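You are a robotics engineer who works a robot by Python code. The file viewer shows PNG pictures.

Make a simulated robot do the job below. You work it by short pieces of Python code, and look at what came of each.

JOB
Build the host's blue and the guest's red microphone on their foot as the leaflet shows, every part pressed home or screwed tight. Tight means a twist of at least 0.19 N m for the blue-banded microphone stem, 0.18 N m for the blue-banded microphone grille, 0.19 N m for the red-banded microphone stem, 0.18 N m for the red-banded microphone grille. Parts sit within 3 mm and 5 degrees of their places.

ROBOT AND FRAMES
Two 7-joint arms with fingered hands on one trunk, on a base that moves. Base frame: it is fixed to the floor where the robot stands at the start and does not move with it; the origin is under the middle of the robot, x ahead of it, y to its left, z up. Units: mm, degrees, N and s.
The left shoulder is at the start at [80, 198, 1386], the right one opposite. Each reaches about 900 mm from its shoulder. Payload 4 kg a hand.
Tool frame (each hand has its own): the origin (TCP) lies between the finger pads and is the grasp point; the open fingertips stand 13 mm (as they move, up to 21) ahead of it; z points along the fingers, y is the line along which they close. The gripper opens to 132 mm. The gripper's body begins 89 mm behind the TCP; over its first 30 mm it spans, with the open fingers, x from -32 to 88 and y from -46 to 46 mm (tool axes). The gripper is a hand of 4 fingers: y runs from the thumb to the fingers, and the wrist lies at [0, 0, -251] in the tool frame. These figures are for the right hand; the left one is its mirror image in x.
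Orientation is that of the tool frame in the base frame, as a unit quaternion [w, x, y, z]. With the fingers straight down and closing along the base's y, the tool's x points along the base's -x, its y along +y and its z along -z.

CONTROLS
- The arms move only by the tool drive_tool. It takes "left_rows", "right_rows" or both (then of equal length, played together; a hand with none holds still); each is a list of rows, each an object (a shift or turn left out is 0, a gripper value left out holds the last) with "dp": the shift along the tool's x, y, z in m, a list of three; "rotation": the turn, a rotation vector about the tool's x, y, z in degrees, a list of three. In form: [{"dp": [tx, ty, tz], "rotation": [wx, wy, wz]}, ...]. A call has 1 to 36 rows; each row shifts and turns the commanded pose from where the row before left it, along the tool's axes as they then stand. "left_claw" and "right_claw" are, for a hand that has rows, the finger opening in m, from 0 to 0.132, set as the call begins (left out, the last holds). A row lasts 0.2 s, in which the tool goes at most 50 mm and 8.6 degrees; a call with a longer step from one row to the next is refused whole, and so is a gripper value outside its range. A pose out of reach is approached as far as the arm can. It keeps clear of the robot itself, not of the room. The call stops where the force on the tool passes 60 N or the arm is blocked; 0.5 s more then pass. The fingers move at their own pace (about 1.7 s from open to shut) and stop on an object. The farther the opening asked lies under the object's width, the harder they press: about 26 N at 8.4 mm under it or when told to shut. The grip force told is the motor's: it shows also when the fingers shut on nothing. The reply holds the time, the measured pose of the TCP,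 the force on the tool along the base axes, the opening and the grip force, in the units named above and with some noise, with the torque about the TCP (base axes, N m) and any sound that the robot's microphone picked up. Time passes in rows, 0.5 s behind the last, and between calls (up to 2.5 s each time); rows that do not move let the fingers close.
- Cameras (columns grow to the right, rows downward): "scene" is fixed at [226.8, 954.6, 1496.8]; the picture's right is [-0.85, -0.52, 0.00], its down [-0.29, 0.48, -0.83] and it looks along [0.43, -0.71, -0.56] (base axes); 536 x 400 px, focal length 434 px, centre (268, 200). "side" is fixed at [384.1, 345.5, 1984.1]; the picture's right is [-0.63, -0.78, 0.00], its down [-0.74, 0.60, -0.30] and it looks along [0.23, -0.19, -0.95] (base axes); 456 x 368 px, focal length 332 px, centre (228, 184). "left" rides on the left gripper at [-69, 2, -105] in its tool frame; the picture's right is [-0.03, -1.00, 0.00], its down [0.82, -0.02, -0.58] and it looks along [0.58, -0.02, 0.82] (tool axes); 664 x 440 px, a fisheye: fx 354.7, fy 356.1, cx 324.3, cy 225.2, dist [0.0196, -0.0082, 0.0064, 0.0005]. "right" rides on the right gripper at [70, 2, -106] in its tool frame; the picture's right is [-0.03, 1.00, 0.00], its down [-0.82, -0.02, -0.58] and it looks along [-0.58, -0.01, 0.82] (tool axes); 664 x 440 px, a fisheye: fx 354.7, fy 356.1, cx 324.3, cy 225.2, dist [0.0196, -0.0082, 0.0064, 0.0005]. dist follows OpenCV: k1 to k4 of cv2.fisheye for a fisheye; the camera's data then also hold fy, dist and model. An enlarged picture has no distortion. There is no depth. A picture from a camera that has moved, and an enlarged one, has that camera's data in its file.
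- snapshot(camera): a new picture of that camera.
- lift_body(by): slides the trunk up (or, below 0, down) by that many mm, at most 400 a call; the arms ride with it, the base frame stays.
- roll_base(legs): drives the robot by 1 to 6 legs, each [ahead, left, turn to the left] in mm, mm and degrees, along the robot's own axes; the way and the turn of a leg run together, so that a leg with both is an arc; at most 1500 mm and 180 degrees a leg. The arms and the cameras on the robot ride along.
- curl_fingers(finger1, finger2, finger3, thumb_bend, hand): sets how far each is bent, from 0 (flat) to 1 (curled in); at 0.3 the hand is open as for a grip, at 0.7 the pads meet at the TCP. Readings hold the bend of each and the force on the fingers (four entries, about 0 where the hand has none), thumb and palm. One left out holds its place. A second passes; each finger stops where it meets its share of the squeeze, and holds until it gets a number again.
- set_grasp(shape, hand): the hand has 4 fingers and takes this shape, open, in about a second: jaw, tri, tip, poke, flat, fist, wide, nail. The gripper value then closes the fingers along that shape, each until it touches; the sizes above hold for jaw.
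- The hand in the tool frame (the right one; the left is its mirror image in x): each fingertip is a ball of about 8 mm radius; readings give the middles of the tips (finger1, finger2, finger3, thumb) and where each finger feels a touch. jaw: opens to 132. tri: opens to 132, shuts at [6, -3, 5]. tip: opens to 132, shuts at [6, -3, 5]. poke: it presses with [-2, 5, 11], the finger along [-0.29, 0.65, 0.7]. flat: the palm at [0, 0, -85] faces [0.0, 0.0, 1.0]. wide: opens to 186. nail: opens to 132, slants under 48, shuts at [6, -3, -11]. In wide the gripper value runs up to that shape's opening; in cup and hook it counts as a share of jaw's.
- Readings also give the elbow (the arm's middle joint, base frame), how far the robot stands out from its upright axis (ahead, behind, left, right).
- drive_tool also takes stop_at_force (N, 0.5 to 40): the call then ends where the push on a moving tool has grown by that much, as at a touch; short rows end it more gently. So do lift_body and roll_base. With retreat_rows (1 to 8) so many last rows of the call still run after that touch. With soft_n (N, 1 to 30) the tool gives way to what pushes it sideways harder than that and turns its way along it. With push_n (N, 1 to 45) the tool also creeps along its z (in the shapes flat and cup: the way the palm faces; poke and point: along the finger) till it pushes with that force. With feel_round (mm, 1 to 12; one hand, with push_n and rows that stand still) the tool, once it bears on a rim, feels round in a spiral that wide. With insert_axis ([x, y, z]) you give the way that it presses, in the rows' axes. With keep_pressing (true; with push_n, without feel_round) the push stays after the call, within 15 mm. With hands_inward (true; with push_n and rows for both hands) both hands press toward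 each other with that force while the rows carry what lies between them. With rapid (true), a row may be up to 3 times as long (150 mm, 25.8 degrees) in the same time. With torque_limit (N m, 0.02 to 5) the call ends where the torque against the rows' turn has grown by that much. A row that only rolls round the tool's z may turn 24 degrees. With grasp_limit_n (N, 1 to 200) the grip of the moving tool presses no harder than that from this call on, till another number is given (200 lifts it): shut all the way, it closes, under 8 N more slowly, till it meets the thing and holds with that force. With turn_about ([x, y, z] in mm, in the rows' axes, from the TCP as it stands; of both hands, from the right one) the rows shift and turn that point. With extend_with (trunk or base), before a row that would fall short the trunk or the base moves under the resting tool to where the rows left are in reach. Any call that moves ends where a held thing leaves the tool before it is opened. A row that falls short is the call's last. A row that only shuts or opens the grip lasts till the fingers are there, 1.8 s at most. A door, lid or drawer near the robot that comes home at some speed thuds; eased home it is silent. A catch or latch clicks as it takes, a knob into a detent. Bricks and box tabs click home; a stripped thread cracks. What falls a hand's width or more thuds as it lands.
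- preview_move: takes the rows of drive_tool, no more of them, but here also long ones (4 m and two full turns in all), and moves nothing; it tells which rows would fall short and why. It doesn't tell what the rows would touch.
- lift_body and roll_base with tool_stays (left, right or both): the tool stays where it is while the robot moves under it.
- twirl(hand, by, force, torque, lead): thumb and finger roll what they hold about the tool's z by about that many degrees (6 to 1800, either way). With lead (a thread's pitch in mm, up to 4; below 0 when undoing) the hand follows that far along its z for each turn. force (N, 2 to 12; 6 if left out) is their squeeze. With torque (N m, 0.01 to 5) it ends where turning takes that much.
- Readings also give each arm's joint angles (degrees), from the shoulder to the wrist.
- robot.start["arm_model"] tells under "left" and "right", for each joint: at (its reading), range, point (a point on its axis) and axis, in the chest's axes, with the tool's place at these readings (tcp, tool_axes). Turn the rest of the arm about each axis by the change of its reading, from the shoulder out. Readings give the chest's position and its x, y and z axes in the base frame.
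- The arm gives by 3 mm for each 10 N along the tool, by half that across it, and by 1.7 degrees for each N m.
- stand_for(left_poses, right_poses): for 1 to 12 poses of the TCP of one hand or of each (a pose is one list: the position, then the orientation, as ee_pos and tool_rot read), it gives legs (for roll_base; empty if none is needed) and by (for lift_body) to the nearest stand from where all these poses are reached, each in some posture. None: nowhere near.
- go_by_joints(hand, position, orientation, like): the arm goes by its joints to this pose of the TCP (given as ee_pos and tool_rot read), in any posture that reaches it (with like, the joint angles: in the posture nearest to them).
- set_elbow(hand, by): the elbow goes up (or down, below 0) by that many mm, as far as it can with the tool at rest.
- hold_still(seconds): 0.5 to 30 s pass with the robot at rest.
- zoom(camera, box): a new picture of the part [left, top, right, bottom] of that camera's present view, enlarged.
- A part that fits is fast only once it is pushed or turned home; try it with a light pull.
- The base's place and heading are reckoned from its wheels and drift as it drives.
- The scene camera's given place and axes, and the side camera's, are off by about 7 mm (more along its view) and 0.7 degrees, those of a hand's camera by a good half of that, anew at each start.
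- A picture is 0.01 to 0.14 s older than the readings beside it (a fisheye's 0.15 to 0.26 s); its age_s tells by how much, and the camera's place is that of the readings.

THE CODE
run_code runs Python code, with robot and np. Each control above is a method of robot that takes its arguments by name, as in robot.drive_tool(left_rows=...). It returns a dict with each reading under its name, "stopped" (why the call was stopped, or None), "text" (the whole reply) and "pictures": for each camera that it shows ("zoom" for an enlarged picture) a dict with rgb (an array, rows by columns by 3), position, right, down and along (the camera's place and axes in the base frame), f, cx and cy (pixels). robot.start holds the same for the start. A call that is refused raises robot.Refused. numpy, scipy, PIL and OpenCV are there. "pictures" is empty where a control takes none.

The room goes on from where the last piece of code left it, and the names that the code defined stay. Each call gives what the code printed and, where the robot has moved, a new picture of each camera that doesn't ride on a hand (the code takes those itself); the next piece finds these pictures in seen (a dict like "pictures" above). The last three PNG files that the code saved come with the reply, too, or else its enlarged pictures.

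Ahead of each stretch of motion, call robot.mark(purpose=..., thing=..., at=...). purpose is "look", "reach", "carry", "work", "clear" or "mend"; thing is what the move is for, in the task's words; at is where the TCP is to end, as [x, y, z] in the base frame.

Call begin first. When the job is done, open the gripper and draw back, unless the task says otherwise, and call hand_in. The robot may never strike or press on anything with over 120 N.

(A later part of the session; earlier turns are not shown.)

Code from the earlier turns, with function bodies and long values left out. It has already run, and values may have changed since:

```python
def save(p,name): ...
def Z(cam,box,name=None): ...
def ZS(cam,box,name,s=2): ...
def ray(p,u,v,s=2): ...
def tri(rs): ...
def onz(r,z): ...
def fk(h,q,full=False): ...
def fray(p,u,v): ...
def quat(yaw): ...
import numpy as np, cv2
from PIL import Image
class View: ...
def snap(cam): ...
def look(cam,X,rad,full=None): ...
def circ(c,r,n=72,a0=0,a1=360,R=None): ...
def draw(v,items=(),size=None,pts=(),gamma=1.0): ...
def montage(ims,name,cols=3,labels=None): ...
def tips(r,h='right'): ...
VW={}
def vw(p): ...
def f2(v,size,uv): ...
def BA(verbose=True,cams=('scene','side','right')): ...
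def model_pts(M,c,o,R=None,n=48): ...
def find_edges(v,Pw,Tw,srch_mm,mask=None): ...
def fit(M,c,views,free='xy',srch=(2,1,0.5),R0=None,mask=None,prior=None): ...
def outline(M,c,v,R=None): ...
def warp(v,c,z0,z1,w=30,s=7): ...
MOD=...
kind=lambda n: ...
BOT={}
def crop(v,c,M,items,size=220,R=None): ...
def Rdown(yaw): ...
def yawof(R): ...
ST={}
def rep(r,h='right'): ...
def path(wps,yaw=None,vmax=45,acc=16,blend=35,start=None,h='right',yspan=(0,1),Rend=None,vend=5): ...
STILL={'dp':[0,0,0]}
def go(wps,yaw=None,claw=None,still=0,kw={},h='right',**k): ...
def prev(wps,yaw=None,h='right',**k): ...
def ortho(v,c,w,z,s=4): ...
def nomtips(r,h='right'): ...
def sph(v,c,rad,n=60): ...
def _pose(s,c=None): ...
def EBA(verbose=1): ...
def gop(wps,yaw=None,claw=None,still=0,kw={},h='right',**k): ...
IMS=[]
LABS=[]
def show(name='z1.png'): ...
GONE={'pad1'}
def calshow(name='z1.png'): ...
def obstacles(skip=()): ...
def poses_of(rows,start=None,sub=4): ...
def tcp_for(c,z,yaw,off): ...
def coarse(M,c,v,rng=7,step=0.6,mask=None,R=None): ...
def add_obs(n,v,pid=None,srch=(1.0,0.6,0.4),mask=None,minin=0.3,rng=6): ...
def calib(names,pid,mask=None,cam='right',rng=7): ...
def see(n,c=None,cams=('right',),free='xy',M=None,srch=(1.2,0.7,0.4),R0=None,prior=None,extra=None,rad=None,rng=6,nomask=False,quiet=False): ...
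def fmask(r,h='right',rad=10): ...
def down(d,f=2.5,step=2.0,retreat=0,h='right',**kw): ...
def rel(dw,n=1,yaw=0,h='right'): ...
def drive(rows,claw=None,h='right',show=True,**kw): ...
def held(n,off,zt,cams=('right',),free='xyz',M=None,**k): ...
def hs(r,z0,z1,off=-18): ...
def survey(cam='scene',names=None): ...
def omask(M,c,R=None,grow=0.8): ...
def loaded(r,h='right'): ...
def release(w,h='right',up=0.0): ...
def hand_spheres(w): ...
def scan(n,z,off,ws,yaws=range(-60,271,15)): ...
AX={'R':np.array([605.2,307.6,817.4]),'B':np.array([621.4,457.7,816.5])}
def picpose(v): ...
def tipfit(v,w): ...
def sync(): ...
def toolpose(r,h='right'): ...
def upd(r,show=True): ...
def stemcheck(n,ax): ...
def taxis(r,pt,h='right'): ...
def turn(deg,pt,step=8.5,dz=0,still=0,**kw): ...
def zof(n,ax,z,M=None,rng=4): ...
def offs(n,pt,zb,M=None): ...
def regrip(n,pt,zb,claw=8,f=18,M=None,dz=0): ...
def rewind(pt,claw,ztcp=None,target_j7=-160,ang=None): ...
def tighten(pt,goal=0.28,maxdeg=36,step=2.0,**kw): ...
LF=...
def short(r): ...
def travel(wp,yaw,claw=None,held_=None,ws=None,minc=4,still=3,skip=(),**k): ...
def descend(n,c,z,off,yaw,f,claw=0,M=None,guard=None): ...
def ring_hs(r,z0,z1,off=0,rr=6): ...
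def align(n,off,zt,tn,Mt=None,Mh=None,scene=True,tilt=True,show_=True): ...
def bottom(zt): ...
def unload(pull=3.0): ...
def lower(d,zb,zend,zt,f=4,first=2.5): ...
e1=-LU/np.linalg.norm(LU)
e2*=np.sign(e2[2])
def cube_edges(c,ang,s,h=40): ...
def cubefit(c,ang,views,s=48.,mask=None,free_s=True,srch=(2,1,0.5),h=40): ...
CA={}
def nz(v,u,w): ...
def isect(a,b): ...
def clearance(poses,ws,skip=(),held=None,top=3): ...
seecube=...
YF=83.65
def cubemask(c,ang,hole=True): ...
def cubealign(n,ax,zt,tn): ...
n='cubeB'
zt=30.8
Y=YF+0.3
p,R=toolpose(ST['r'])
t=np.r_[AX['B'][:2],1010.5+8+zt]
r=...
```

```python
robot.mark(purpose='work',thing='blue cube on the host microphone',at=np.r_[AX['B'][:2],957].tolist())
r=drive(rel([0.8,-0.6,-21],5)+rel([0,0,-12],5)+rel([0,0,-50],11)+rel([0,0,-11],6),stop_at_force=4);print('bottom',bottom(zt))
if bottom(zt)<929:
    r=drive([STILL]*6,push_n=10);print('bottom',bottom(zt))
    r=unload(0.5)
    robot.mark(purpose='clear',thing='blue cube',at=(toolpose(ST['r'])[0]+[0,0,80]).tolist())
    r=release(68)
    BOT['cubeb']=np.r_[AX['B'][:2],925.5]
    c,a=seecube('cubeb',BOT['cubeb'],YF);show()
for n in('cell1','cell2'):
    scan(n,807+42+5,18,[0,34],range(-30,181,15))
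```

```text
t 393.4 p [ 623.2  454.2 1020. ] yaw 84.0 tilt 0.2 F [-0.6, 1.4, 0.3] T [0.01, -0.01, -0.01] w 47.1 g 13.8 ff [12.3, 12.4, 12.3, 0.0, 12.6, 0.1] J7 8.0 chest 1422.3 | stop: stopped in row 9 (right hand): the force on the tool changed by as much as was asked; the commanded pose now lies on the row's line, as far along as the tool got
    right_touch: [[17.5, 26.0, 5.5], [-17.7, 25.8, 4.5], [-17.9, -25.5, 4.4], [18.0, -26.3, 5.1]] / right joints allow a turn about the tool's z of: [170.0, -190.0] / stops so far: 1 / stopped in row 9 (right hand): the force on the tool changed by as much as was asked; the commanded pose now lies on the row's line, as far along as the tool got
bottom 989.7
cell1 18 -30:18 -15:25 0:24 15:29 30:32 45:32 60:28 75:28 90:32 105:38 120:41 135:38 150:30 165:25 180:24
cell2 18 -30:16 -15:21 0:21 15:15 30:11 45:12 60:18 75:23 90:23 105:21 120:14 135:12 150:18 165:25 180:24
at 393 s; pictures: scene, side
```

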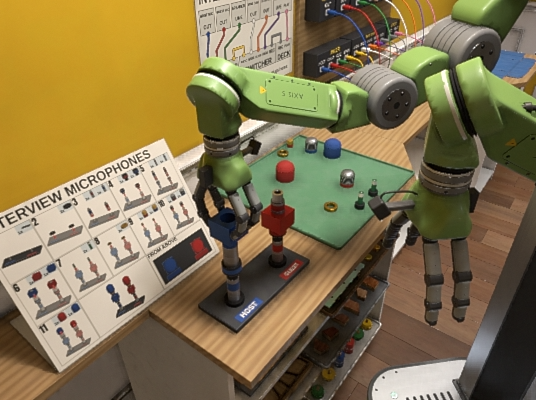

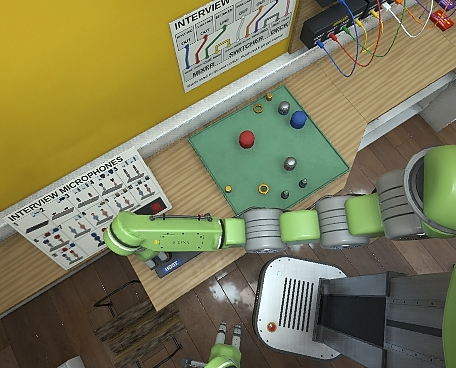

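```python
r=upd(robot.hold_still(seconds=0.5))
p,R=toolpose(r);c,a=seecube('cubeB',p+R@[0,0,zt],yawof(R))
MOD['neck']=dict(seg=[(7.6,11.4,84.5,105)],circ=[(11.3,105),(7.7,105)],h=105,mid=100)
cn,_,_=see('bodyb',np.r_[c[:2],c[2]-84.5],M=MOD['neck'],extra=cubemask(c,a),rng=3,rad=25);print('neck',cn-c)
cs,_,_=see('clipb',extra=cubemask(c,a),rng=3);print('cup',cs-c)
v=look('right',c+[0,0,30],25);Image.fromarray(draw(v,[outline(MOD['neck'],cn,v)],600,gamma=0.6)).save('z2.png');show()
```

```text
t 393.9 p [ 622.9  454.1 1020. ] yaw 84.0 tilt 0.2 F [0.7, 0.1, 0.4] T [0.02, 0.0, 0.01] w 47.1 g 13.8 ff [12.5, 12.4, 12.2, 0.0, 12.5, 0.0] J7 8.0 chest 1422.3 | stop: None
    left_mean force: [0.17, -0.1, 0.33] / right_mean force: [0.07, -0.11, 0.42] / right_touch: [[18.3, 25.6, 4.9], [-18.0, 25.8, 4.7], [-17.9, -26.0, 5.1], [17.4, -26.2, 5.7]] / stops so far: 1
cube cubeB hole [623.21 454.21 989.22] 0.71 edges [623.22 454.77 989.22] angle 83.75 med 0.04
see bodyb ('right',) [621.14 457.53 904.72] d [-2.06  3.32  0.  ] tilt [0. 0.] med 0.06 inl 0.4
neck [ -2.06464287   3.31613557 -84.5       ]
see clipb ('right',) [621.17 457.11 885.5 ] d [-0.63  0.61  0.  ] tilt [0. 0.] med 0.09 inl 0.32
cup [  -2.03205303    2.89918097 -103.7235571 ]
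at 394 s; pictures: scene, side, z2.png, z1.png
```

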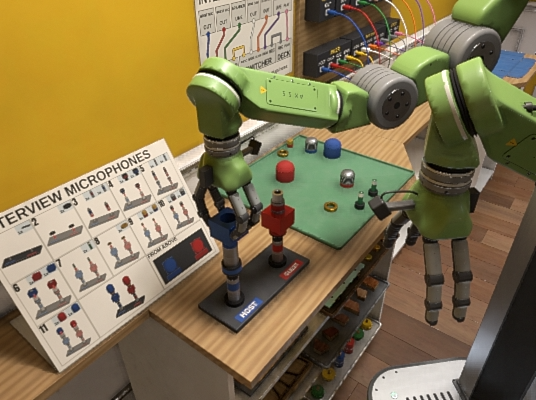

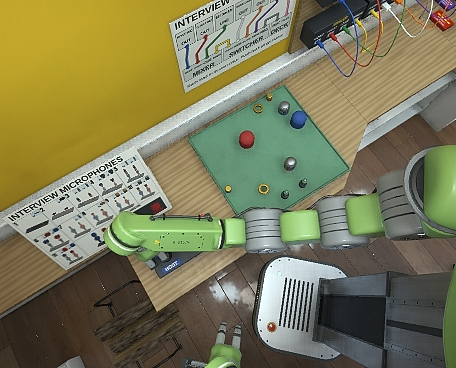

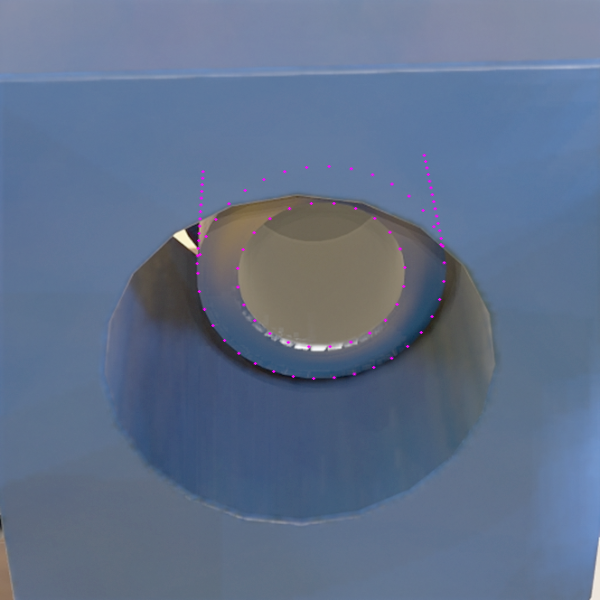

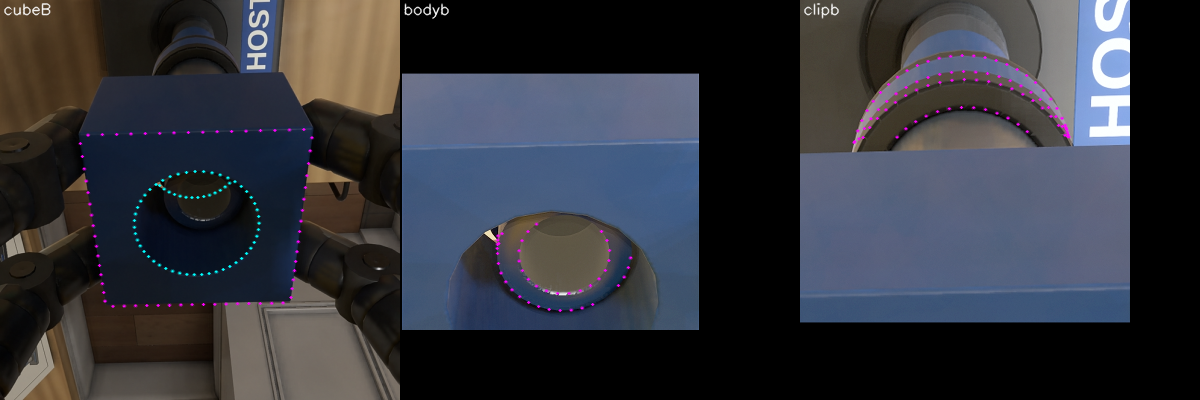

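```python
def neckoff():
    p,R=toolpose(ST['r']);c,a=seecube('cubeB',p+R@[0,0,zt],yawof(R))
    cn,_,_=see('bodyb',np.r_[c[:2],905.5+(c[2]-989.7)*0],M=MOD['neck'],extra=cubemask(c,a),rng=4,rad=25);IMS.clear();LABS.clear();return (cn-c)[:2]
r=drive(rel([-2.05,3.1,0.6],2)+[STILL]*2)
e=neckoff();print(e)
if np.linalg.norm(e)>0.7:
    r=drive(rel([e[0]*0.8,e[1]*0.8,0])+[STILL]*2);e=neckoff();print(e)
r=drive(rel([0,0,-6],3)+rel([0,0,-50],11)+rel([0,0,-11],6),stop_at_force=4);print('bottom',bottom(zt))
if bottom(zt)<929:
    r=drive([STILL]*6,push_n=10);print('bottom',bottom(zt))
    r=unload(0.5)
    robot.mark(purpose='clear',thing='blue cube',at=(toolpose(ST['r'])[0]+[0,0,80]).tolist())
    r=release(68)
    BOT['cubeb']=np.r_[AX['B'][:2],925.5]
    c,a=seecube('cubeb',BOT['cubeb'],YF);show()
```

```text
t 394.8 p [ 620.9  458.2 1022.5] yaw 84.1 tilt 0.2 F [0.1, -0.8, -0.7] T [0.0, 0.03, -0.01] w 47.1 g 13.6 ff [12.5, 12.3, 12.3, 0.0, 12.5, 0.0] J7 8.4 chest 1422.3 | stop: None
    left_mean force: [0.25, -0.05, -0.14] / right_mean force: [0.32, -0.44, -0.35] / right_touch: [[17.6, 26.0, 4.9], [-17.3, 26.2, 5.2], [-18.5, -26.2, 5.1], [18.7, -26.0, 5.3]] / right joints allow a turn about the tool's z of: [170.0, -190.0] / stops so far: 1
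cube cubeB hole [621.16 458.3  991.75] 0.62 edges [621.22 458.91 991.75] angle 83.78 med 0.03
see bodyb ('right',) [621.81 458.46 905.5 ] d [0.65 0.16 0.  ] tilt [0. 0.] med 0.06 inl 0.3
[0.65137259 0.16067475]
t 399.2 p [619.2 457.1 954.3] yaw 84.0 tilt 0.1 F [1.2, -1.5, 1.0] T [-0.01, -0.05, 0.02] w 47.1 g 14.2 ff [11.9, 12.0, 12.6, 0.1, 12.9, 0.0] J7 18.2 chest 1422.3 | stop: None
    right_touch: [[18.1, 26.4, 4.6], [-17.9, 25.6, 4.8], [-17.6, -25.9, 5.2], [17.7, -27.0, 4.6]] / right joints allow a turn about the tool's z of: [150.0, -200.0] / stops so far: 1
bottom 923.8
t 400.5 p [618.9 458.1 956.3] yaw 84.0 tilt 0.3 F [2.3, -2.6, 9.3] T [-0.04, 0.0, 0.07] w 47.3 g 13.5 ff [12.1, 12.4, 13.1, 0.0, 13.4, 0.1] J7 18.7 chest 1423.2 | stop: None
    left_mean force: [-0.31, -0.16, 0.1] / right_mean force: [1.9, -2.09, 8.61] / right_touch: [[17.8, 26.1, 4.5], [-19.1, 25.3, 5.1], [-18.1, -25.4, 4.8], [18.3, -26.2, 4.6]] / right joints allow a turn about the tool's z of: [150.0, -200.0] / stops so far: 1
bottom 924.6
t 401.4 p [619.8 457.7 955.9] yaw 84.0 tilt 0.3 F [2.3, -0.3, 0.6] T [0.0, -0.05, 0.01] w 47.3 g 13.7 ff [11.8, 12.0, 13.3, 0.0, 13.4, 0.0] J7 18.2 chest 1421.3 | stop: None
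    left_mean force: [0.55, 0.05, -0.41] / right_mean force: [2.62, -0.78, 0.97] / right_touch: [[17.8, 26.3, 5.3], [-17.6, 25.5, 5.1], [-17.5, -27.0, 4.9], [17.5, -25.9, 4.8]] / right joints allow a turn about the tool's z of: [150.0, -200.0] / stops so far: 1
    pull [2.62, -0.78, 0.97]
t 402.8 p [619.  457.3 955.6] yaw 84.0 tilt 0.3 F [0.2, -0.2, 0.8] T [0.03, -0.02, -0.01] w 67.3 g 0.0 ff [0.0, 0.1, 0.1, 0.0, 0.0, 0.0] J7 18.2 chest 1423.5 | stop: None
    left_mean force: [0.13, -0.05, 0.11] / right_mean force: [1.06, -0.26, 0.39] / right joints allow a turn about the tool's z of: [150.0, -200.0] / stops so far: 1
cube cubeb hole [620.85 456.68 925.5 ] 0.5 edges [620.91 457.25 925.5 ] angle 83.76 med 0.02
at 403 s; pictures: scene, side, z1.png
```

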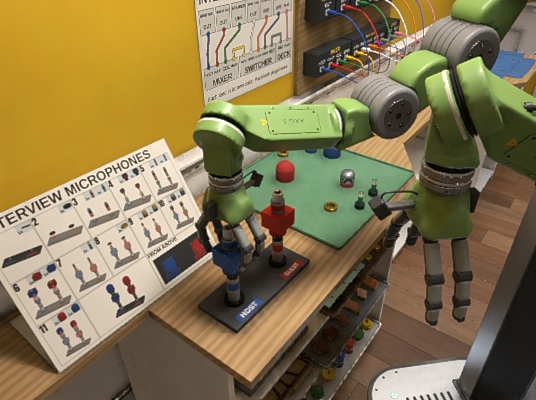

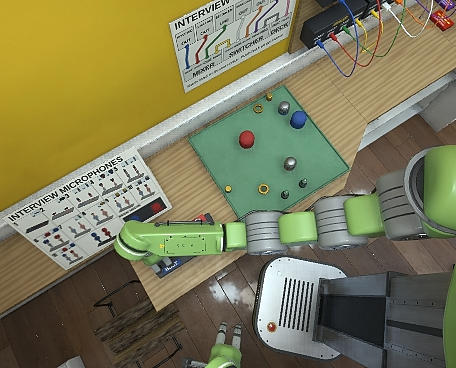

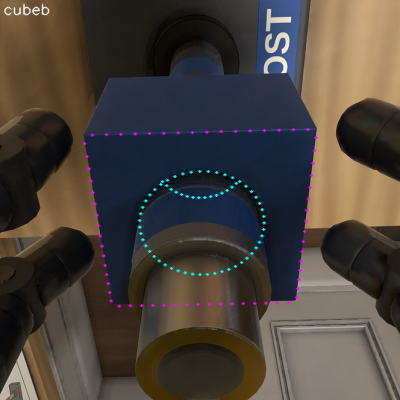

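```python
v=VW['H'];c=BOT['bodyR'].copy();c=np.array([607.6,146.9,807.1])
ims=[]
for D in(35,40,45,50):
    M=dict(seg=[(7.6,11.4,105-D,105)],circ=[(7.6,105),(7.6,105-D)],h=105)
    import copy
    O=outline(M,c,v);ims.append(crop(v,c+[0,0,95],dict(circ=[(9,0)],h=10),[O],300))
montage(ims,'z1.png',4,[35,40,45,50])
def leaf(u0,u1,v0,v1,name,s=8):
    cc=LF[0]+(u0+u1)/2*e1+(v0+v1)/2*e2;vz=look('scene',cc,max(u1-u0,v1-v0)*0.55)
    a=np.arange(u0,u1,1/s);b=np.arange(v1,v0,-1/s);X=LF[0]+a[None,:,None]*e1+b[:,None,None]*e2
    uv=vz.proj(X.reshape(-1,3)).reshape(len(b),len(a),2)-0.5
    return cv2.remap(vz.rgb,uv[...,0].astype(np.float32),uv[...,1].astype(np.float32),cv2.INTER_CUBIC)
def leafv(vz,u0,u1,v0,v1,s=7):
    a=np.arange(u0,u1,1/s);b=np.arange(v1,v0,-1/s);X=LF[0]+a[None,:,None]*e1+b[:,None,None]*e2
    uv=vz.proj(X.reshape(-1,3)).reshape(len(b),len(a),2)-0.5
    return cv2.remap(vz.rgb,uv[...,0].astype(np.float32),uv[...,1].astype(np.float32),cv2.INTER_CUBIC)
montage([leaf(-325,-245,90,170,''),leaf(-245,-165,90,170,'')],'z2.png',2)
```

```text
at 403 s; pictures: z1.png, z2.png
```

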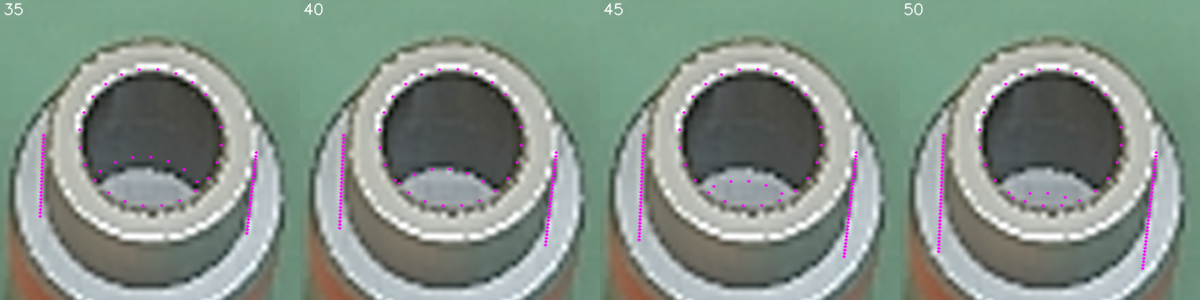

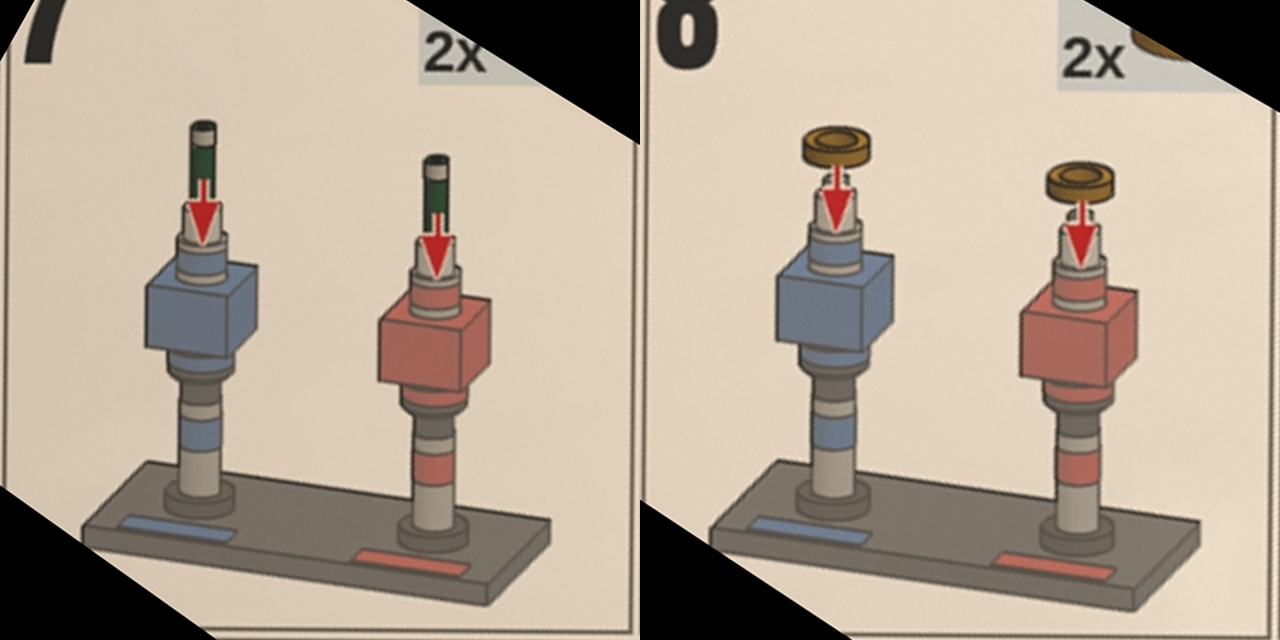

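```python
p,R=toolpose(ST['r']);n='cell1';Y=35;t=tcp_for(BOT[n],885,Y,18)
robot.mark(purpose='reach',thing='green cell for the host microphone',at=[t[0],t[1],858])
r=travel([p+[0,0,88],[712,300,1040],[690,70,945],[t[0]+25,t[1]+8,900],t],Y,claw=34,ws=[68,50],vmax=34,acc=12,blend=36,minc=1,yspan=(0.2,0.95)) if False else None
wp=[p+[0,0,88],[712,300,1040],[690,70,945],[t[0]+25,t[1]+8,900],t];k=dict(vmax=34,acc=12,blend=36,yspan=(0.2,0.95))
# the fingers stay open until they are above the cube and the neck
rows=path(wp,Y,**k);ps=poses_of(rows,sub=1);i=[j for j,(q,_) in enumerate(ps) if q[2]>1030][0];print(len(rows),i,clearance(poses_of(rows),[68],top=4))
print(robot.preview_move(right_rows=rows)['text'][:200])
```

```text
23 4 [('cubeb', -0.0), ('bodyb', 18.1), ('clipb', 24.7), ('cell1', 32.4)]
every row is in reach
right fingertips at the last pose, as now bent (base frame): [[506.0, 27.0, 880.0], [536.0, 47.0, 880.0], [584.0, -21.0, 880.0], [554.0, -41.0, 880.0]]
at 403 s; pictures: scene, side
```

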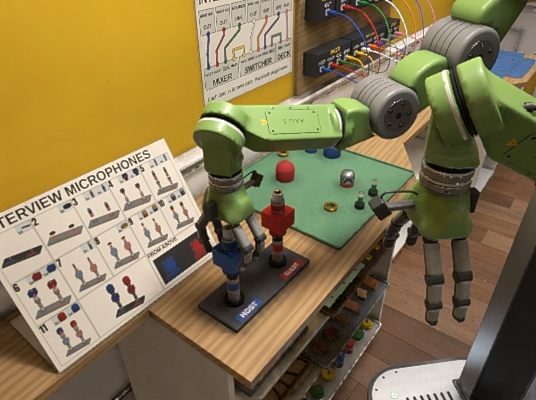

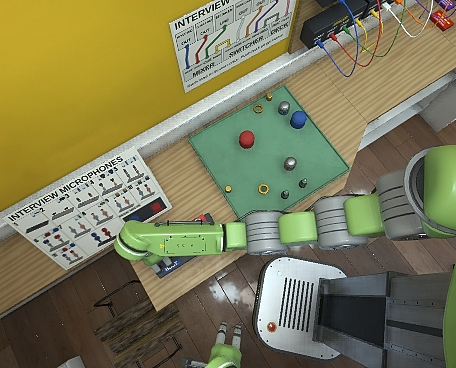

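```python
def descend(n,c,z,off,yaw,f,claw=0,M=None,pre=None,nst=4):
    t=tcp_for(c,z,yaw,off);p,R=toolpose(ST['r'])
    r=gop([[t[0],t[1],p[2]-0.3*(p[2]-z)],t],yaw,claw=pre,still=3,blend=4,vmax=25,acc=10)
    e=offs(n,[off,0,0],c[2],M)
    if np.hypot(e[0],e[1])>5: raise RuntimeError('far off')
    dz=toolpose(r)[0][2]-z
    if abs(e[0])>1.2 and off:
        r=drive([{'dp':[e[0]/1000,e[1]/1000,dz/1000]}]+[STILL]*2,show=False);e=offs(n,[off,0,0],c[2],M)*0.7;dz=0
    r=drive([{'dp':[e[0]/1000,e[1]/1000,dz/1000]}]+[STILL]*nst,claw=claw,grasp_limit_n=f)
    return toolpose(r)[0][2]-c[2]
r=travel(wp,Y,minc=-1,**k)
if not r['stopped']:
    c,_,_=see(n);c[2]=807.0
    if np.linalg.norm(c-BOT[n])<5:
        zt=descend(n,c,857.5,18,Y,10,claw=2,pre=32);MOD['cell']['piv']=45;th,c2,R2=held(n,18,zt,('right',),'xyzab',rng=3);print(ST['r']['right_fingertips'])
    show()
```

```text
clear [('cubeb', -0.3), ('bodyb', 17.8), ('clipb', 24.4), ('cell1', 32.1)]
t 408.7 p [545.6   1.8 885.1] yaw 35.1 tilt 0.1 F [-0.3, 0.3, 0.0] T [-0.03, -0.04, 0.02] w 67.4 g 0.1 ff [0.0, 0.1, 0.0, 0.1, 0.0, 0.1] J7 8.4 chest 1422.4 | stop: None
    left_mean force: [0.17, 0.17, 0.13] / right_mean force: [0.02, -0.16, -0.05] / right joints allow a turn about the tool's z of: [160.0, -70.0] / stops so far: 1
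see cell1 ('right',) [530.54  -8.34 806.75] d [-0.76  0.7   0.  ] tilt [0. 0.] med 0.08 inl 0.84
t 410.4 p [546.1   0.9 857.1] yaw 34.9 tilt 0.4 F [0.0, 0.6, -0.5] T [-0.01, -0.02, -0.01] w 31.5 g 0.0 ff [0.0, 0.0, 0.0, 0.0, 0.0, 0.0] J7 11.6 chest 1422.4 | stop: None
    left_mean force: [0.23, 0.12, -0.32] / right_mean force: [-0.54, 0.11, 0.29] / right joints allow a turn about the tool's z of: [160.0, -120.0] / stops so far: 1
    off [ 0.83 -0.66]
t 411.9 p [5.445e+02 8.000e-01 8.581e+02] yaw 35.0 tilt 0.4 F [0.2, -0.5, 0.5] T [0.03, -0.02, -0.01] w 5.2 g 7.4 ff [0.3, 0.1, 0.0, 0.0, 0.3, 0.1] J7 11.3 chest 1422.4 | stop: None
    left_mean force: [-0.19, 0.13, 0.12] / right_mean force: [-0.06, -0.15, -0.18] / right_touch: [-, -, -, [18.0, -6.8, 6.4]] / right joints allow a turn about the tool's z of: [160.0, -120.0] / stops so far: 1
see cell1 ('right',) [530.25  -8.32 806.36] d [ 0.68  0.89 -0.63] tilt [ 0.6 -0.7] med 0.03 inl 0.57
   in tool [16.93  0.33 51.76] axis [ 0.015  0.004 -1.   ]
[[18.2, 14.5, 5.2], [-18.6, 6.7, 6.0], [-18.3, -5.4, 5.5], [17.1, -14.0, 6.3]]
at 412 s; pictures: scene, side, z1.png
```

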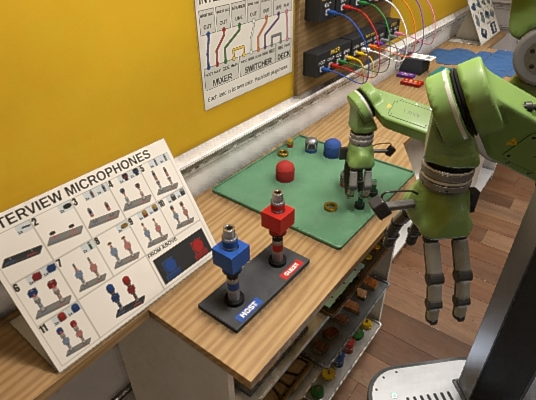

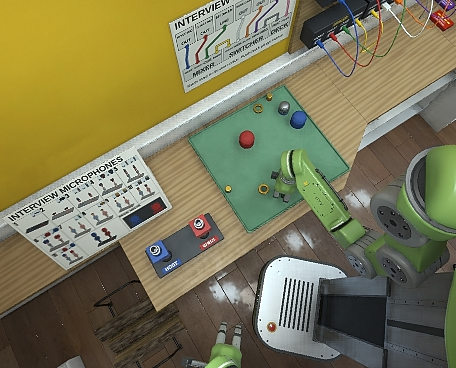

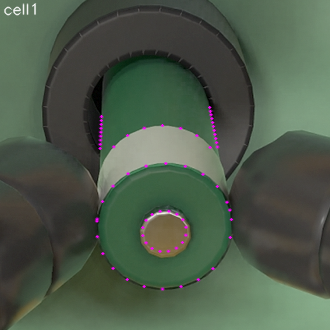

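```python
r=drive([STILL]*5,claw=0,grasp_limit_n=12);print(r['right_fingertips'])
th,c2,R2=held('cell1',17.5,51.2,('right',),'xyzab',rng=3);show()
```

```text
t 413.0 p [5.445e+02 7.000e-01 8.581e+02] yaw 35.0 tilt 0.3 F [0.3, 0.5, 0.5] T [0.02, -0.03, -0.01] w 5.1 g 11.9 ff [10.4, 0.0, 0.0, 0.0, 10.4, 0.0] J7 11.3 chest 1422.4 | stop: None
    left_mean force: [-0.17, 0.12, -0.32] / right_mean force: [0.27, -0.09, -0.12] / right_touch: [[18.1, 7.5, 4.0], -, -, [18.0, -5.8, 5.0]] / right joints allow a turn about the tool's z of: [160.0, -120.0] / stops so far: 1
[[17.6, 12.7, 4.4], [-17.8, 6.6, 4.9], [-17.9, -3.8, 5.2], [18.5, -10.9, 4.9]]
see cell1 ('right',) [530.22  -8.59 806.44] d [ 0.23  0.46 -0.47] tilt [-0.2 -0.6] med 0.02 inl 0.36
   in tool [17.05  0.24 51.67] axis [ 0.006  0.014 -1.   ]
at 413 s; pictures: scene, side, z1.png
```

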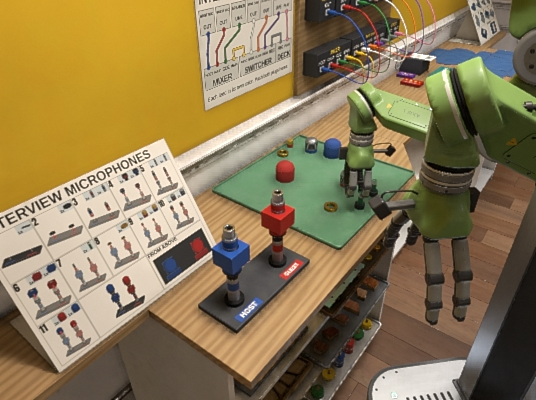

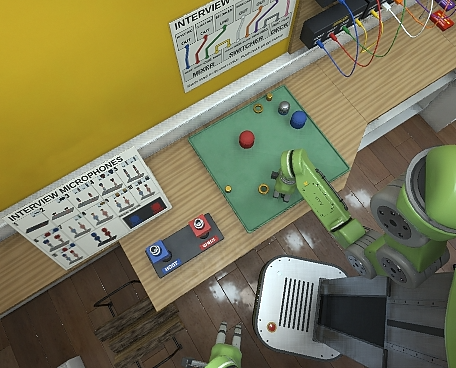

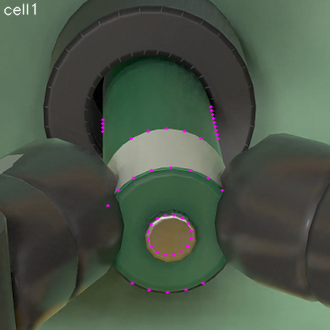

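```python
zt=51.5;Y=50
robot.mark(purpose='carry',thing='green cell to the host microphone',at=tcp_for(AX['B'],1024,Y,17.5).tolist())
r=drive(rel([0,0,8],2)+rel([0,0,16],2),stop_at_force=6)
MOD['holder']=dict(seg=[(8,13.7,0,13)],circ=[(13.7,13),(13.7,0)],h=13)
BOT['holder1']=BOT['cell1'].copy();GONE.add('cell1')
MOD['cellf']=dict(seg=[(0,7.1,0,49.5)],circ=[(7.1,49.5),(7.1,38),(2.3,50.3),(7.1,0)],h=49.5,piv=45)
p,R=toolpose(r);t=tcp_for(AX['B'],1010.5+9+zt,Y,17.5)
if r['stopped'] is None and min(r['right_finger forces'][0],r['right_finger forces'][4])>5:
    r=travel([[p[0]+25,p[1]+8,905],[685,70,965],[715,290,1082],[t[0]+8,t[1]-8,1086],t],Y,held_=hs(7.1,0,45,17.5),vmax=34,acc=12,blend=40,minc=2)
    held('cell1',17.5,zt,('right','scene'),'xyzab',M=MOD['cellf'],rng=3)
    MOD['top']=dict(seg=[(0,14.9,60,84.5),(7.6,11.4,84.5,105)],circ=[(14.9,65.3),(14.9,79.8),(14.9,84.3),(11.3,105),(7.7,105)],h=105,mid=92)
    d,zb,R2=align('cell1',17.5,zt,'bodyb',Mt=MOD['top'],Mh=MOD['cellf'])
```

```text
t 414.4 p [545.3   1.  881.9] yaw 35.1 tilt 0.3 F [0.2, 1.1, -1.1] T [0.02, -0.04, 0.0] w 5.0 g 11.7 ff [10.4, 0.0, 0.0, 0.0, 10.3, 0.0] J7 8.1 chest 1422.4 | stop: None
    right_touch: [[18.1, 7.3, 4.1], -, -, [17.9, -5.8, 5.0]] / right joints allow a turn about the tool's z of: [160.0, -70.0] / stops so far: 1
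   clear [('bodyb', 8.4), ('holder1', 10.0), ('ring3', 46.7), ('cubeb', 53.4)]
t 420.5 p [ 634.1  470.  1070.3] yaw 49.7 tilt 0.1 F [0.1, -0.5, 0.7] T [0.0, 0.01, -0.01] w 4.8 g 12.1 ff [10.6, 0.1, 0.0, 0.0, 10.4, 0.0] J7 33.2 chest 1424.0 | stop: None
    left_mean force: [-0.26, -0.06, -0.12] / right_mean force: [-0.09, -0.01, -0.39] / right_touch: [[18.4, 7.6, 3.8], -, -, [17.8, -7.3, 3.9]] / right joints allow a turn about the tool's z of: [140.0, -220.0] / stops so far: 1
see cell1 ('right', 'scene') [ 622.41  457.76 1019.86] d [-0.33  1.09  1.07] tilt [1.3 0. ] med 0.04 inl 0.3
   in tool [16.88  0.96 50.44] axis [ 0.017 -0.013 -1.   ]
see cell1 ('right',) [ 622.57  457.97 1018.81] d [-0.17  1.3   0.01] tilt [1.1 0.1] med 0.03 inl 0.55
   in tool [16.62  0.97 51.49] axis [ 0.013 -0.012 -1.   ]
see bodyb ('right',) [621.62 457.7  905.5 ] d [-0.08  1.4   0.  ] tilt [0. 0.] med 0.06 inl 0.51
see cell1 ('scene',) [ 622.96  454.88 1018.81] d [ 0.4  -3.09  0.  ] tilt [0. 0.] med 0.05 inl 0.22
see bodyb ('scene',) [621.59 455.43 905.5 ] d [-0.11 -0.87  0.  ] tilt [0. 0.] med 0.12 inl 0.59
   hand [-0.95 -0.27] scene [-1.37  0.56] => shift [-0.86 -0.12] higher by 0.57 res [-0.   0.   0.6  0.  -0.1] bottom z 1019.4
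at 421 s; pictures: scene, side, z1.png
```

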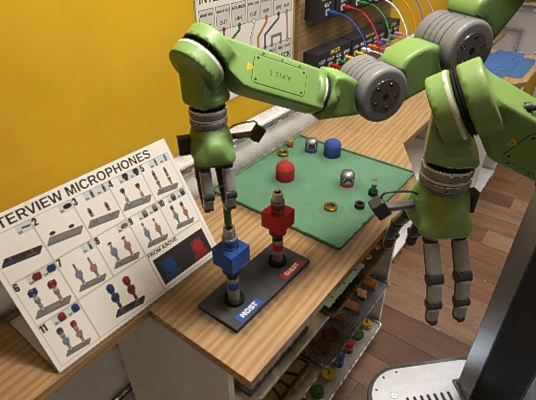

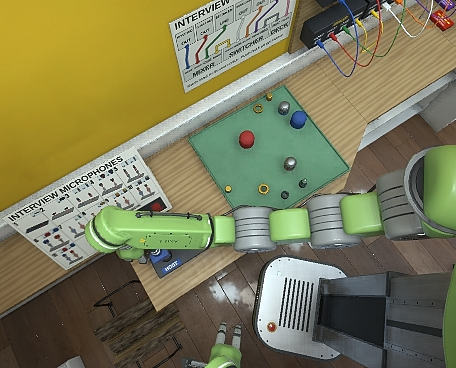

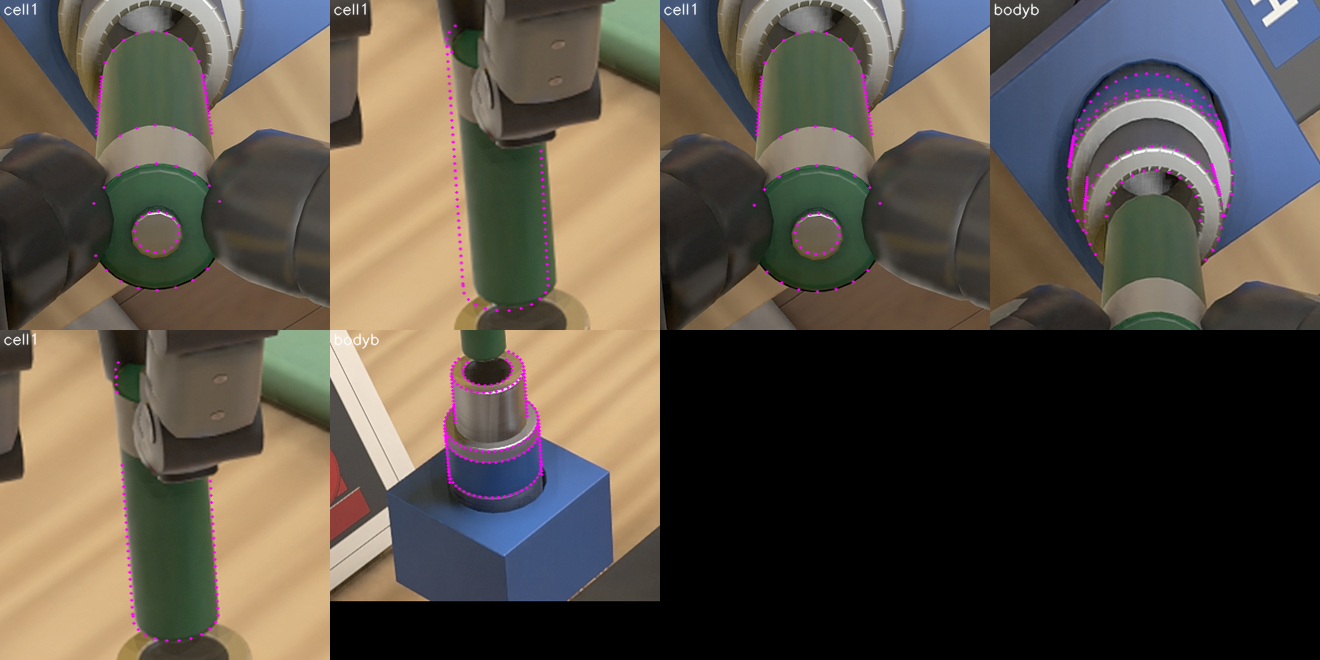

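```python
def close_in(n,off,zt,tn,d,zb,zrim,Mt=None,Mh=None,gap=2.5,tol=0.45,scene=True):
    """come down to just over the rim and correct until centred"""
    r=drive(rel([d[0],d[1],-(zb-zrim-gap)],2)+[STILL]*2,show=False)
    for i in range(3):
        d,zb,R2=align(n,off,zt,tn,Mt=Mt,Mh=Mh,show_=False,scene=scene);IMS[:]=IMS[-4:];LABS[:]=LABS[-4:]
        if np.linalg.norm(d)<1.3 or i==2: break
        r=drive(rel([d[0]*0.85,d[1]*0.85,0])+[STILL]*2,show=False)
    return d*0.85,zb
import io,contextlib
class quiet:
    def __enter__(s): s.b=io.StringIO();s.c=contextlib.redirect_stdout(s.b);s.c.__enter__()
    def __exit__(s,*a):
        s.c.__exit__(*a);print('\n'.join(l for l in s.b.getvalue().split('\n') if l and not l.startswith(('see ','    left_mean','    right_touch','    right joints')) or 'heard' in l or 'stopped in' in l))
robot.mark(purpose='work',thing='green cell into the host body',at=tcp_for(AX['B'],1024,Y,17.5).tolist())
with quiet():
    d,zb=close_in('cell1',17,zt,'bodyb',d,zb,1010.5,MOD['top'],MOD['cellf'])
    r=drive(rel([d[0],d[1],-0.5])+rel([0,0,-6],4)+rel([0,0,-30],8)+rel([0,0,-7],5),stop_at_force=2.5);print('bottom',bottom(zt))
show()
Image.fromarray(draw(look('scene',AX['B']+[0,0,195],45),[],500,gamma=0.7)).save('z2.png')
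```

```text
in tool [16.62  0.99 51.49] axis [ 0.012 -0.013 -1.   ]
   hand [-0.29 -0.63] scene [ 1.23 -1.97] => shift [-0.39 -0.89] higher by -1.17 res [ 0.1  0.  -1.2 -0.7 -0.1] bottom z 1010.0
t 425.5 p [ 632.5  468.5 1024.5] yaw 49.6 tilt 0.1 F [-0.5, 0.6, 0.4] T [0.0, -0.02, 0.01] w 4.8 g 12.3 ff [11.2, 0.1, 0.0, 0.0, 10.3, 0.0] J7 41.8 chest 1424.0 | stop: stopped in row 18 (right hand): the force on the tool changed by as much as was asked; the commanded pose now lies on the row's line, as far along as the tool got
    right_touch: [[17.9, 7.1, 4.9], -, -, [18.4, -6.5, 4.5]] / right joints allow a turn about the tool's z of: [130.0, -220.0] / stops so far: 1 / stopped in row 18 (right hand): the force on the tool changed by as much as was asked; the commanded pose now lies on the row's line, as far along as the tool got
bottom 972.6
at 425 s; pictures: scene, side, z1.png, z2.png
```

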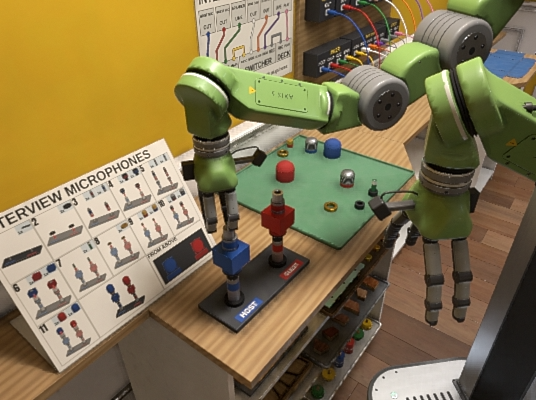

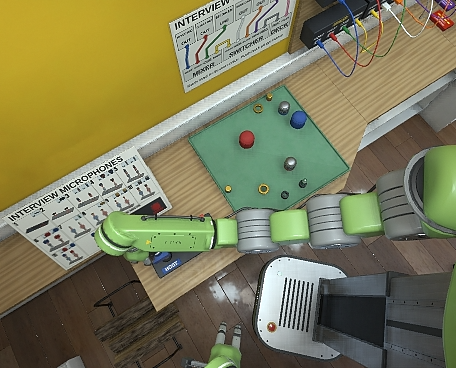

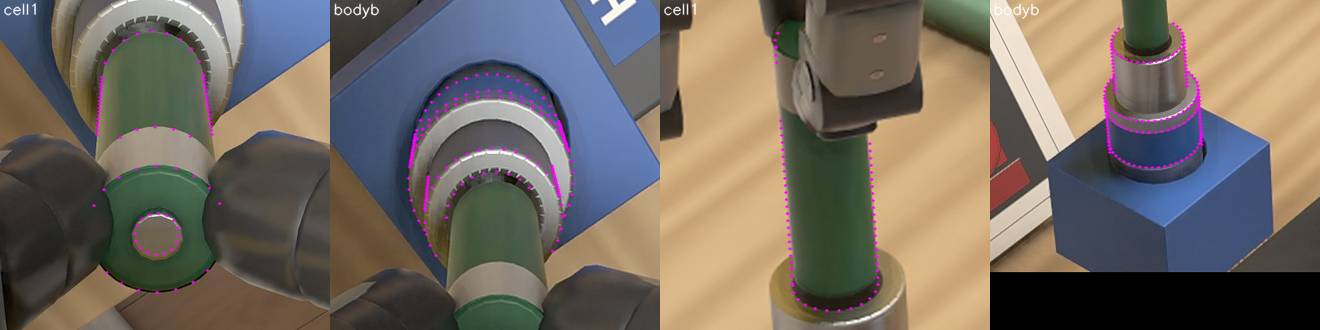

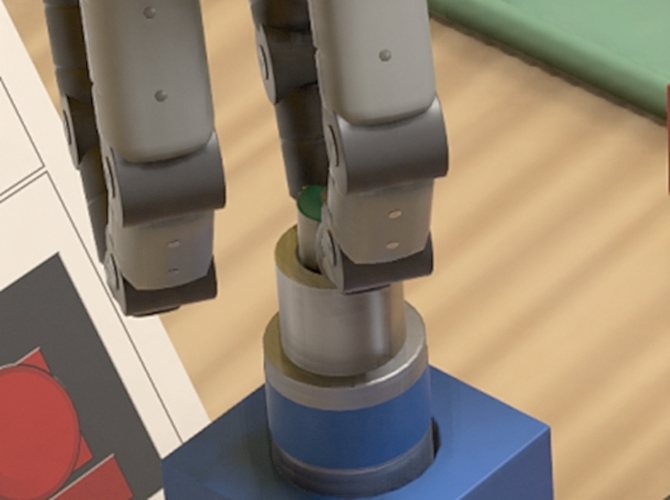

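```python
r=release(34,up=1.0)
MOD['celltop']=dict(seg=[(0,7.1,40.5,49.5)],circ=[(7.1,49.5),(2.3,50.3)],h=49.5,mid=45)
def cellz(ax):
    b='body'+ax.lower()
    cb,_,_=see(b,M=MOD['top'],free='xyz',rng=3,rad=28,extra=omask(MOD['celltop'],np.r_[BOT[b][:2],BOT[b][2]+65]))
    best=[]
    for z in(64,65,66,67,68,69):
        c,_,vs=see('cell1',cb+[0,0,z],M=MOD['celltop'],free='xyz',prior=[0.15,0.15,10],rng=0,rad=16,srch=(0.8,0.4),quiet=True);best.append((c-cb).round(2));IMS[:]=IMS[:2];LABS[:]=LABS[:2]
    print(best)
cellz('B');show()
Image.fromarray(draw(look('scene',AX['B']+[0,0,195],30),[],500,gamma=0.7)).save('z2.png')
```

```text
t 426.3 p [ 633.2  469.6 1024.3] yaw 49.6 tilt 0.2 F [0.3, -0.6, 0.2] T [0.03, 0.0, 0.0] w 9.0 g 0.1 ff [0.1, 0.1, 0.1, 0.0, 0.0, 0.0] J7 41.5 chest 1424.0 | stop: None
    right joints allow a turn about the tool's z of: [130.0, -220.0] / stops so far: 1
see bodyb ('right',) [621.55 458.59 907.08] d [-0.15  2.29  1.58] tilt [0. 0.] med 0.1 inl 0.52
[array([-0.61,  0.  , 64.08]), array([-0.31,  0.  , 64.16]), array([-1.000e-02,  5.100e-01,  6.371e+01]), array([-3.000e-02,  1.000e-02,  6.509e+01]), array([-0.34,  0.  , 66.8 ]), array([ 4.000e-02, -2.000e-02,  6.947e+01])]
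at 427 s; pictures: scene, side, z1.png, z2.png
```

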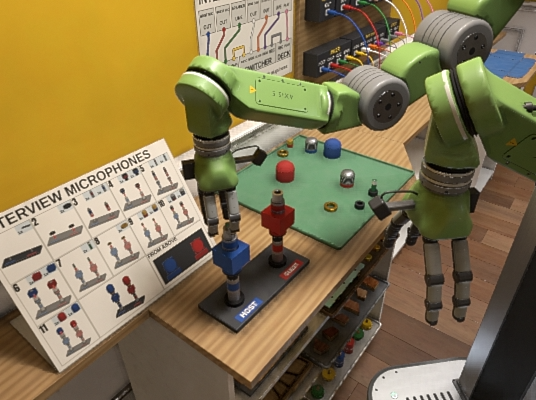

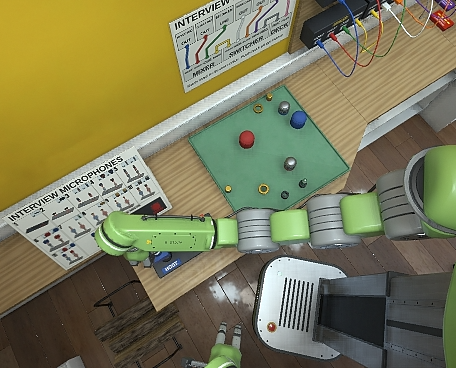

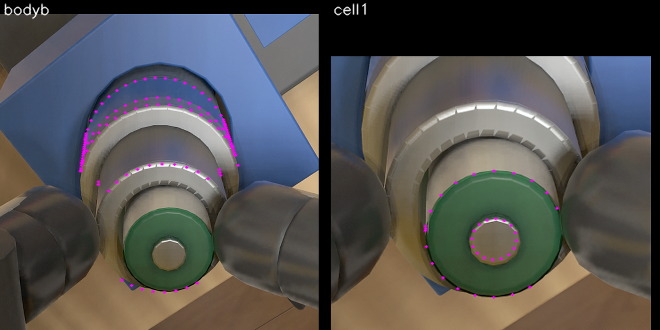

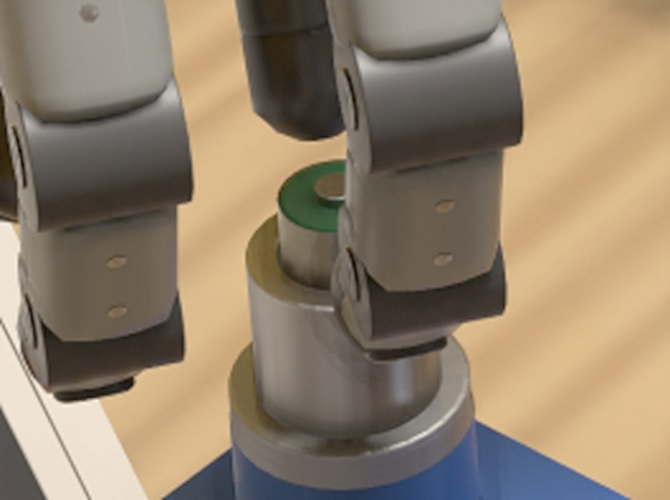

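```python
def release(w,h='right',up=0.0):
    r=drive((rel([0,0,up]) if up else [STILL])+[STILL]*2,claw=w,h=h)
    for i in range(4):
        if not loaded(r,h) and r[h+'_width']>w-6: return r
        r=drive([STILL]*2,h=h)
    if loaded(r,h) or r[h+'_width']<w-6: raise RuntimeError('fingers still loaded')
    return r
MOD['cellp']=dict(seg=[(0,7.1,40,50.5)],circ=[(7.1,49.5)],h=50);BOT['cellpb']=np.r_[AX['B'][:2],969.6]
with quiet():
    r=drive(rel([0,0,3])+[STILL]);assert r['right_width']>28 and not loaded(r)
    p,R=toolpose(r);n='cell2';Y=70;t=tcp_for(BOT[n],885,Y,18)
    robot.mark(purpose='reach',thing='green cell for the guest microphone',at=[t[0],t[1],858])
    r=travel([p+[0,0,28],[715,300,1050],[690,50,945],[t[0]+30,t[1]+14,902],t],Y,claw=32,vmax=34,acc=12,blend=36,minc=1,yspan=(0.1,0.95))
    if not r['stopped']:
        c,_,_=see(n);c[2]=807.0
        if np.linalg.norm(c-BOT[n])<5:
            zt=descend(n,c,857.5,18,Y,12,claw=0,nst=8);th,c2,R2=held(n,18,zt,('right',),'xyzab',rng=3);print(ST['r']['right_fingertips'])
show()
```

```text
t 427.2 p [ 633.3  469.5 1027.4] yaw 49.6 tilt 0.1 F [1.1, 0.2, -0.6] T [-0.03, 0.03, -0.02] w 33.7 g 0.0 ff [0.0, 0.0, 0.0, 0.0, 0.1, 0.0] J7 40.9 chest 1424.0 | stop: None
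   clear [('cellpb', 6.8), ('bodyb', 7.5), ('cell2', 19.3), ('grR', 38.1)]
t 433.8 p [530.6 -74.  888.2] yaw 70.4 tilt 0.3 F [-1.0, 0.4, 0.8] T [-0.01, -0.01, 0.0] w 31.8 g 0.0 ff [0.0, 0.0, 0.1, 0.0, 0.0, 0.0] J7 -43.4 chest 1425.8 | stop: None
t 435.3 p [528.5 -71.  857.2] yaw 69.9 tilt 0.2 F [0.3, 0.4, -0.3] T [0.03, -0.04, -0.02] w 31.8 g 0.0 ff [0.0, 0.0, 0.0, 0.0, 0.0, 0.1] J7 -38.4 chest 1425.7 | stop: None
    off [ 0.82 -0.35]
t 438.1 p [528.3 -71.4 856.8] yaw 69.9 tilt 0.2 F [0.9, -0.4, -0.2] T [0.04, 0.0, 0.01] w 4.0 g 12.1 ff [10.4, 0.0, 0.1, 0.1, 10.9, 0.1] J7 -38.4 chest 1425.7 | stop: None
   in tool [18.52 -0.43 48.37] axis [ 0.003  0.079 -0.997]
[[17.8, 14.6, 5.5], [-17.2, 7.1, 3.9], [-17.9, -4.5, 4.6], [18.3, -9.3, 4.8]]
at 438 s; pictures: scene, side, z1.png
```

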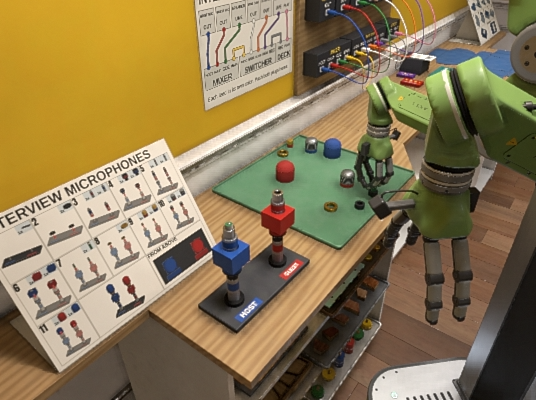

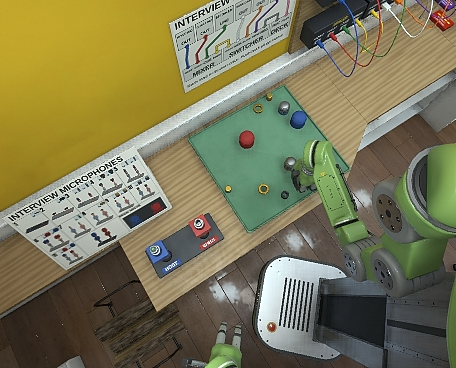

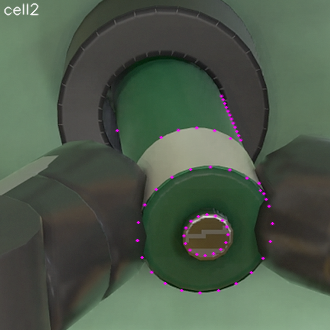

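```python
zt=50.2
robot.mark(purpose='carry',thing='green cell to the guest microphone',at=tcp_for(AX['R'],1024,Y,18).tolist())
with quiet():
    r=drive([{'dp':[0,-0.003,0]},STILL,STILL])
    th,c2,R2=held('cell2',(18,2),zt,('right',),'xyab',rng=3);print(r['right_fingertips'])
    r=drive(rel([0,0,8],2)+rel([0,0,16],2)+[STILL]*2,stop_at_force=6)
    th,c2,R2=held('cell2',(18,2),zt,('right',),'xyzab',rng=3,M=MOD['cellf']);print(r['right_fingertips'])
show()
```

```text
t 438.8 p [530.6 -73.4 857. ] yaw 69.8 tilt 0.2 F [-0.9, 0.3, 0.1] T [0.0, 0.01, -0.01] w 3.7 g 12.0 ff [10.6, 0.0, 0.0, 0.1, 10.1, 0.1] J7 -38.8 chest 1425.7 | stop: None
   in tool [17.7   2.24 50.19] axis [ 0.007  0.02  -1.   ]
[[17.8, 14.6, 5.5], [-17.2, 7.1, 3.9], [-17.9, -4.5, 4.6], [18.3, -9.3, 4.8]]
t 440.5 p [530.4 -71.9 880.8] yaw 70.0 tilt 0.2 F [-0.1, 0.5, -0.6] T [0.03, 0.01, 0.0] w 3.7 g 11.7 ff [10.5, 0.0, 0.1, 0.0, 10.5, 0.1] J7 -41.6 chest 1425.7 | stop: None
   in tool [18.02  1.42 48.75] axis [ 0.013  0.038 -0.999]
[[17.8, 14.6, 5.5], [-17.2, 7.1, 3.9], [-17.9, -4.5, 4.6], [18.3, -9.3, 4.8]]
at 440 s; pictures: scene, side, z1.png
```

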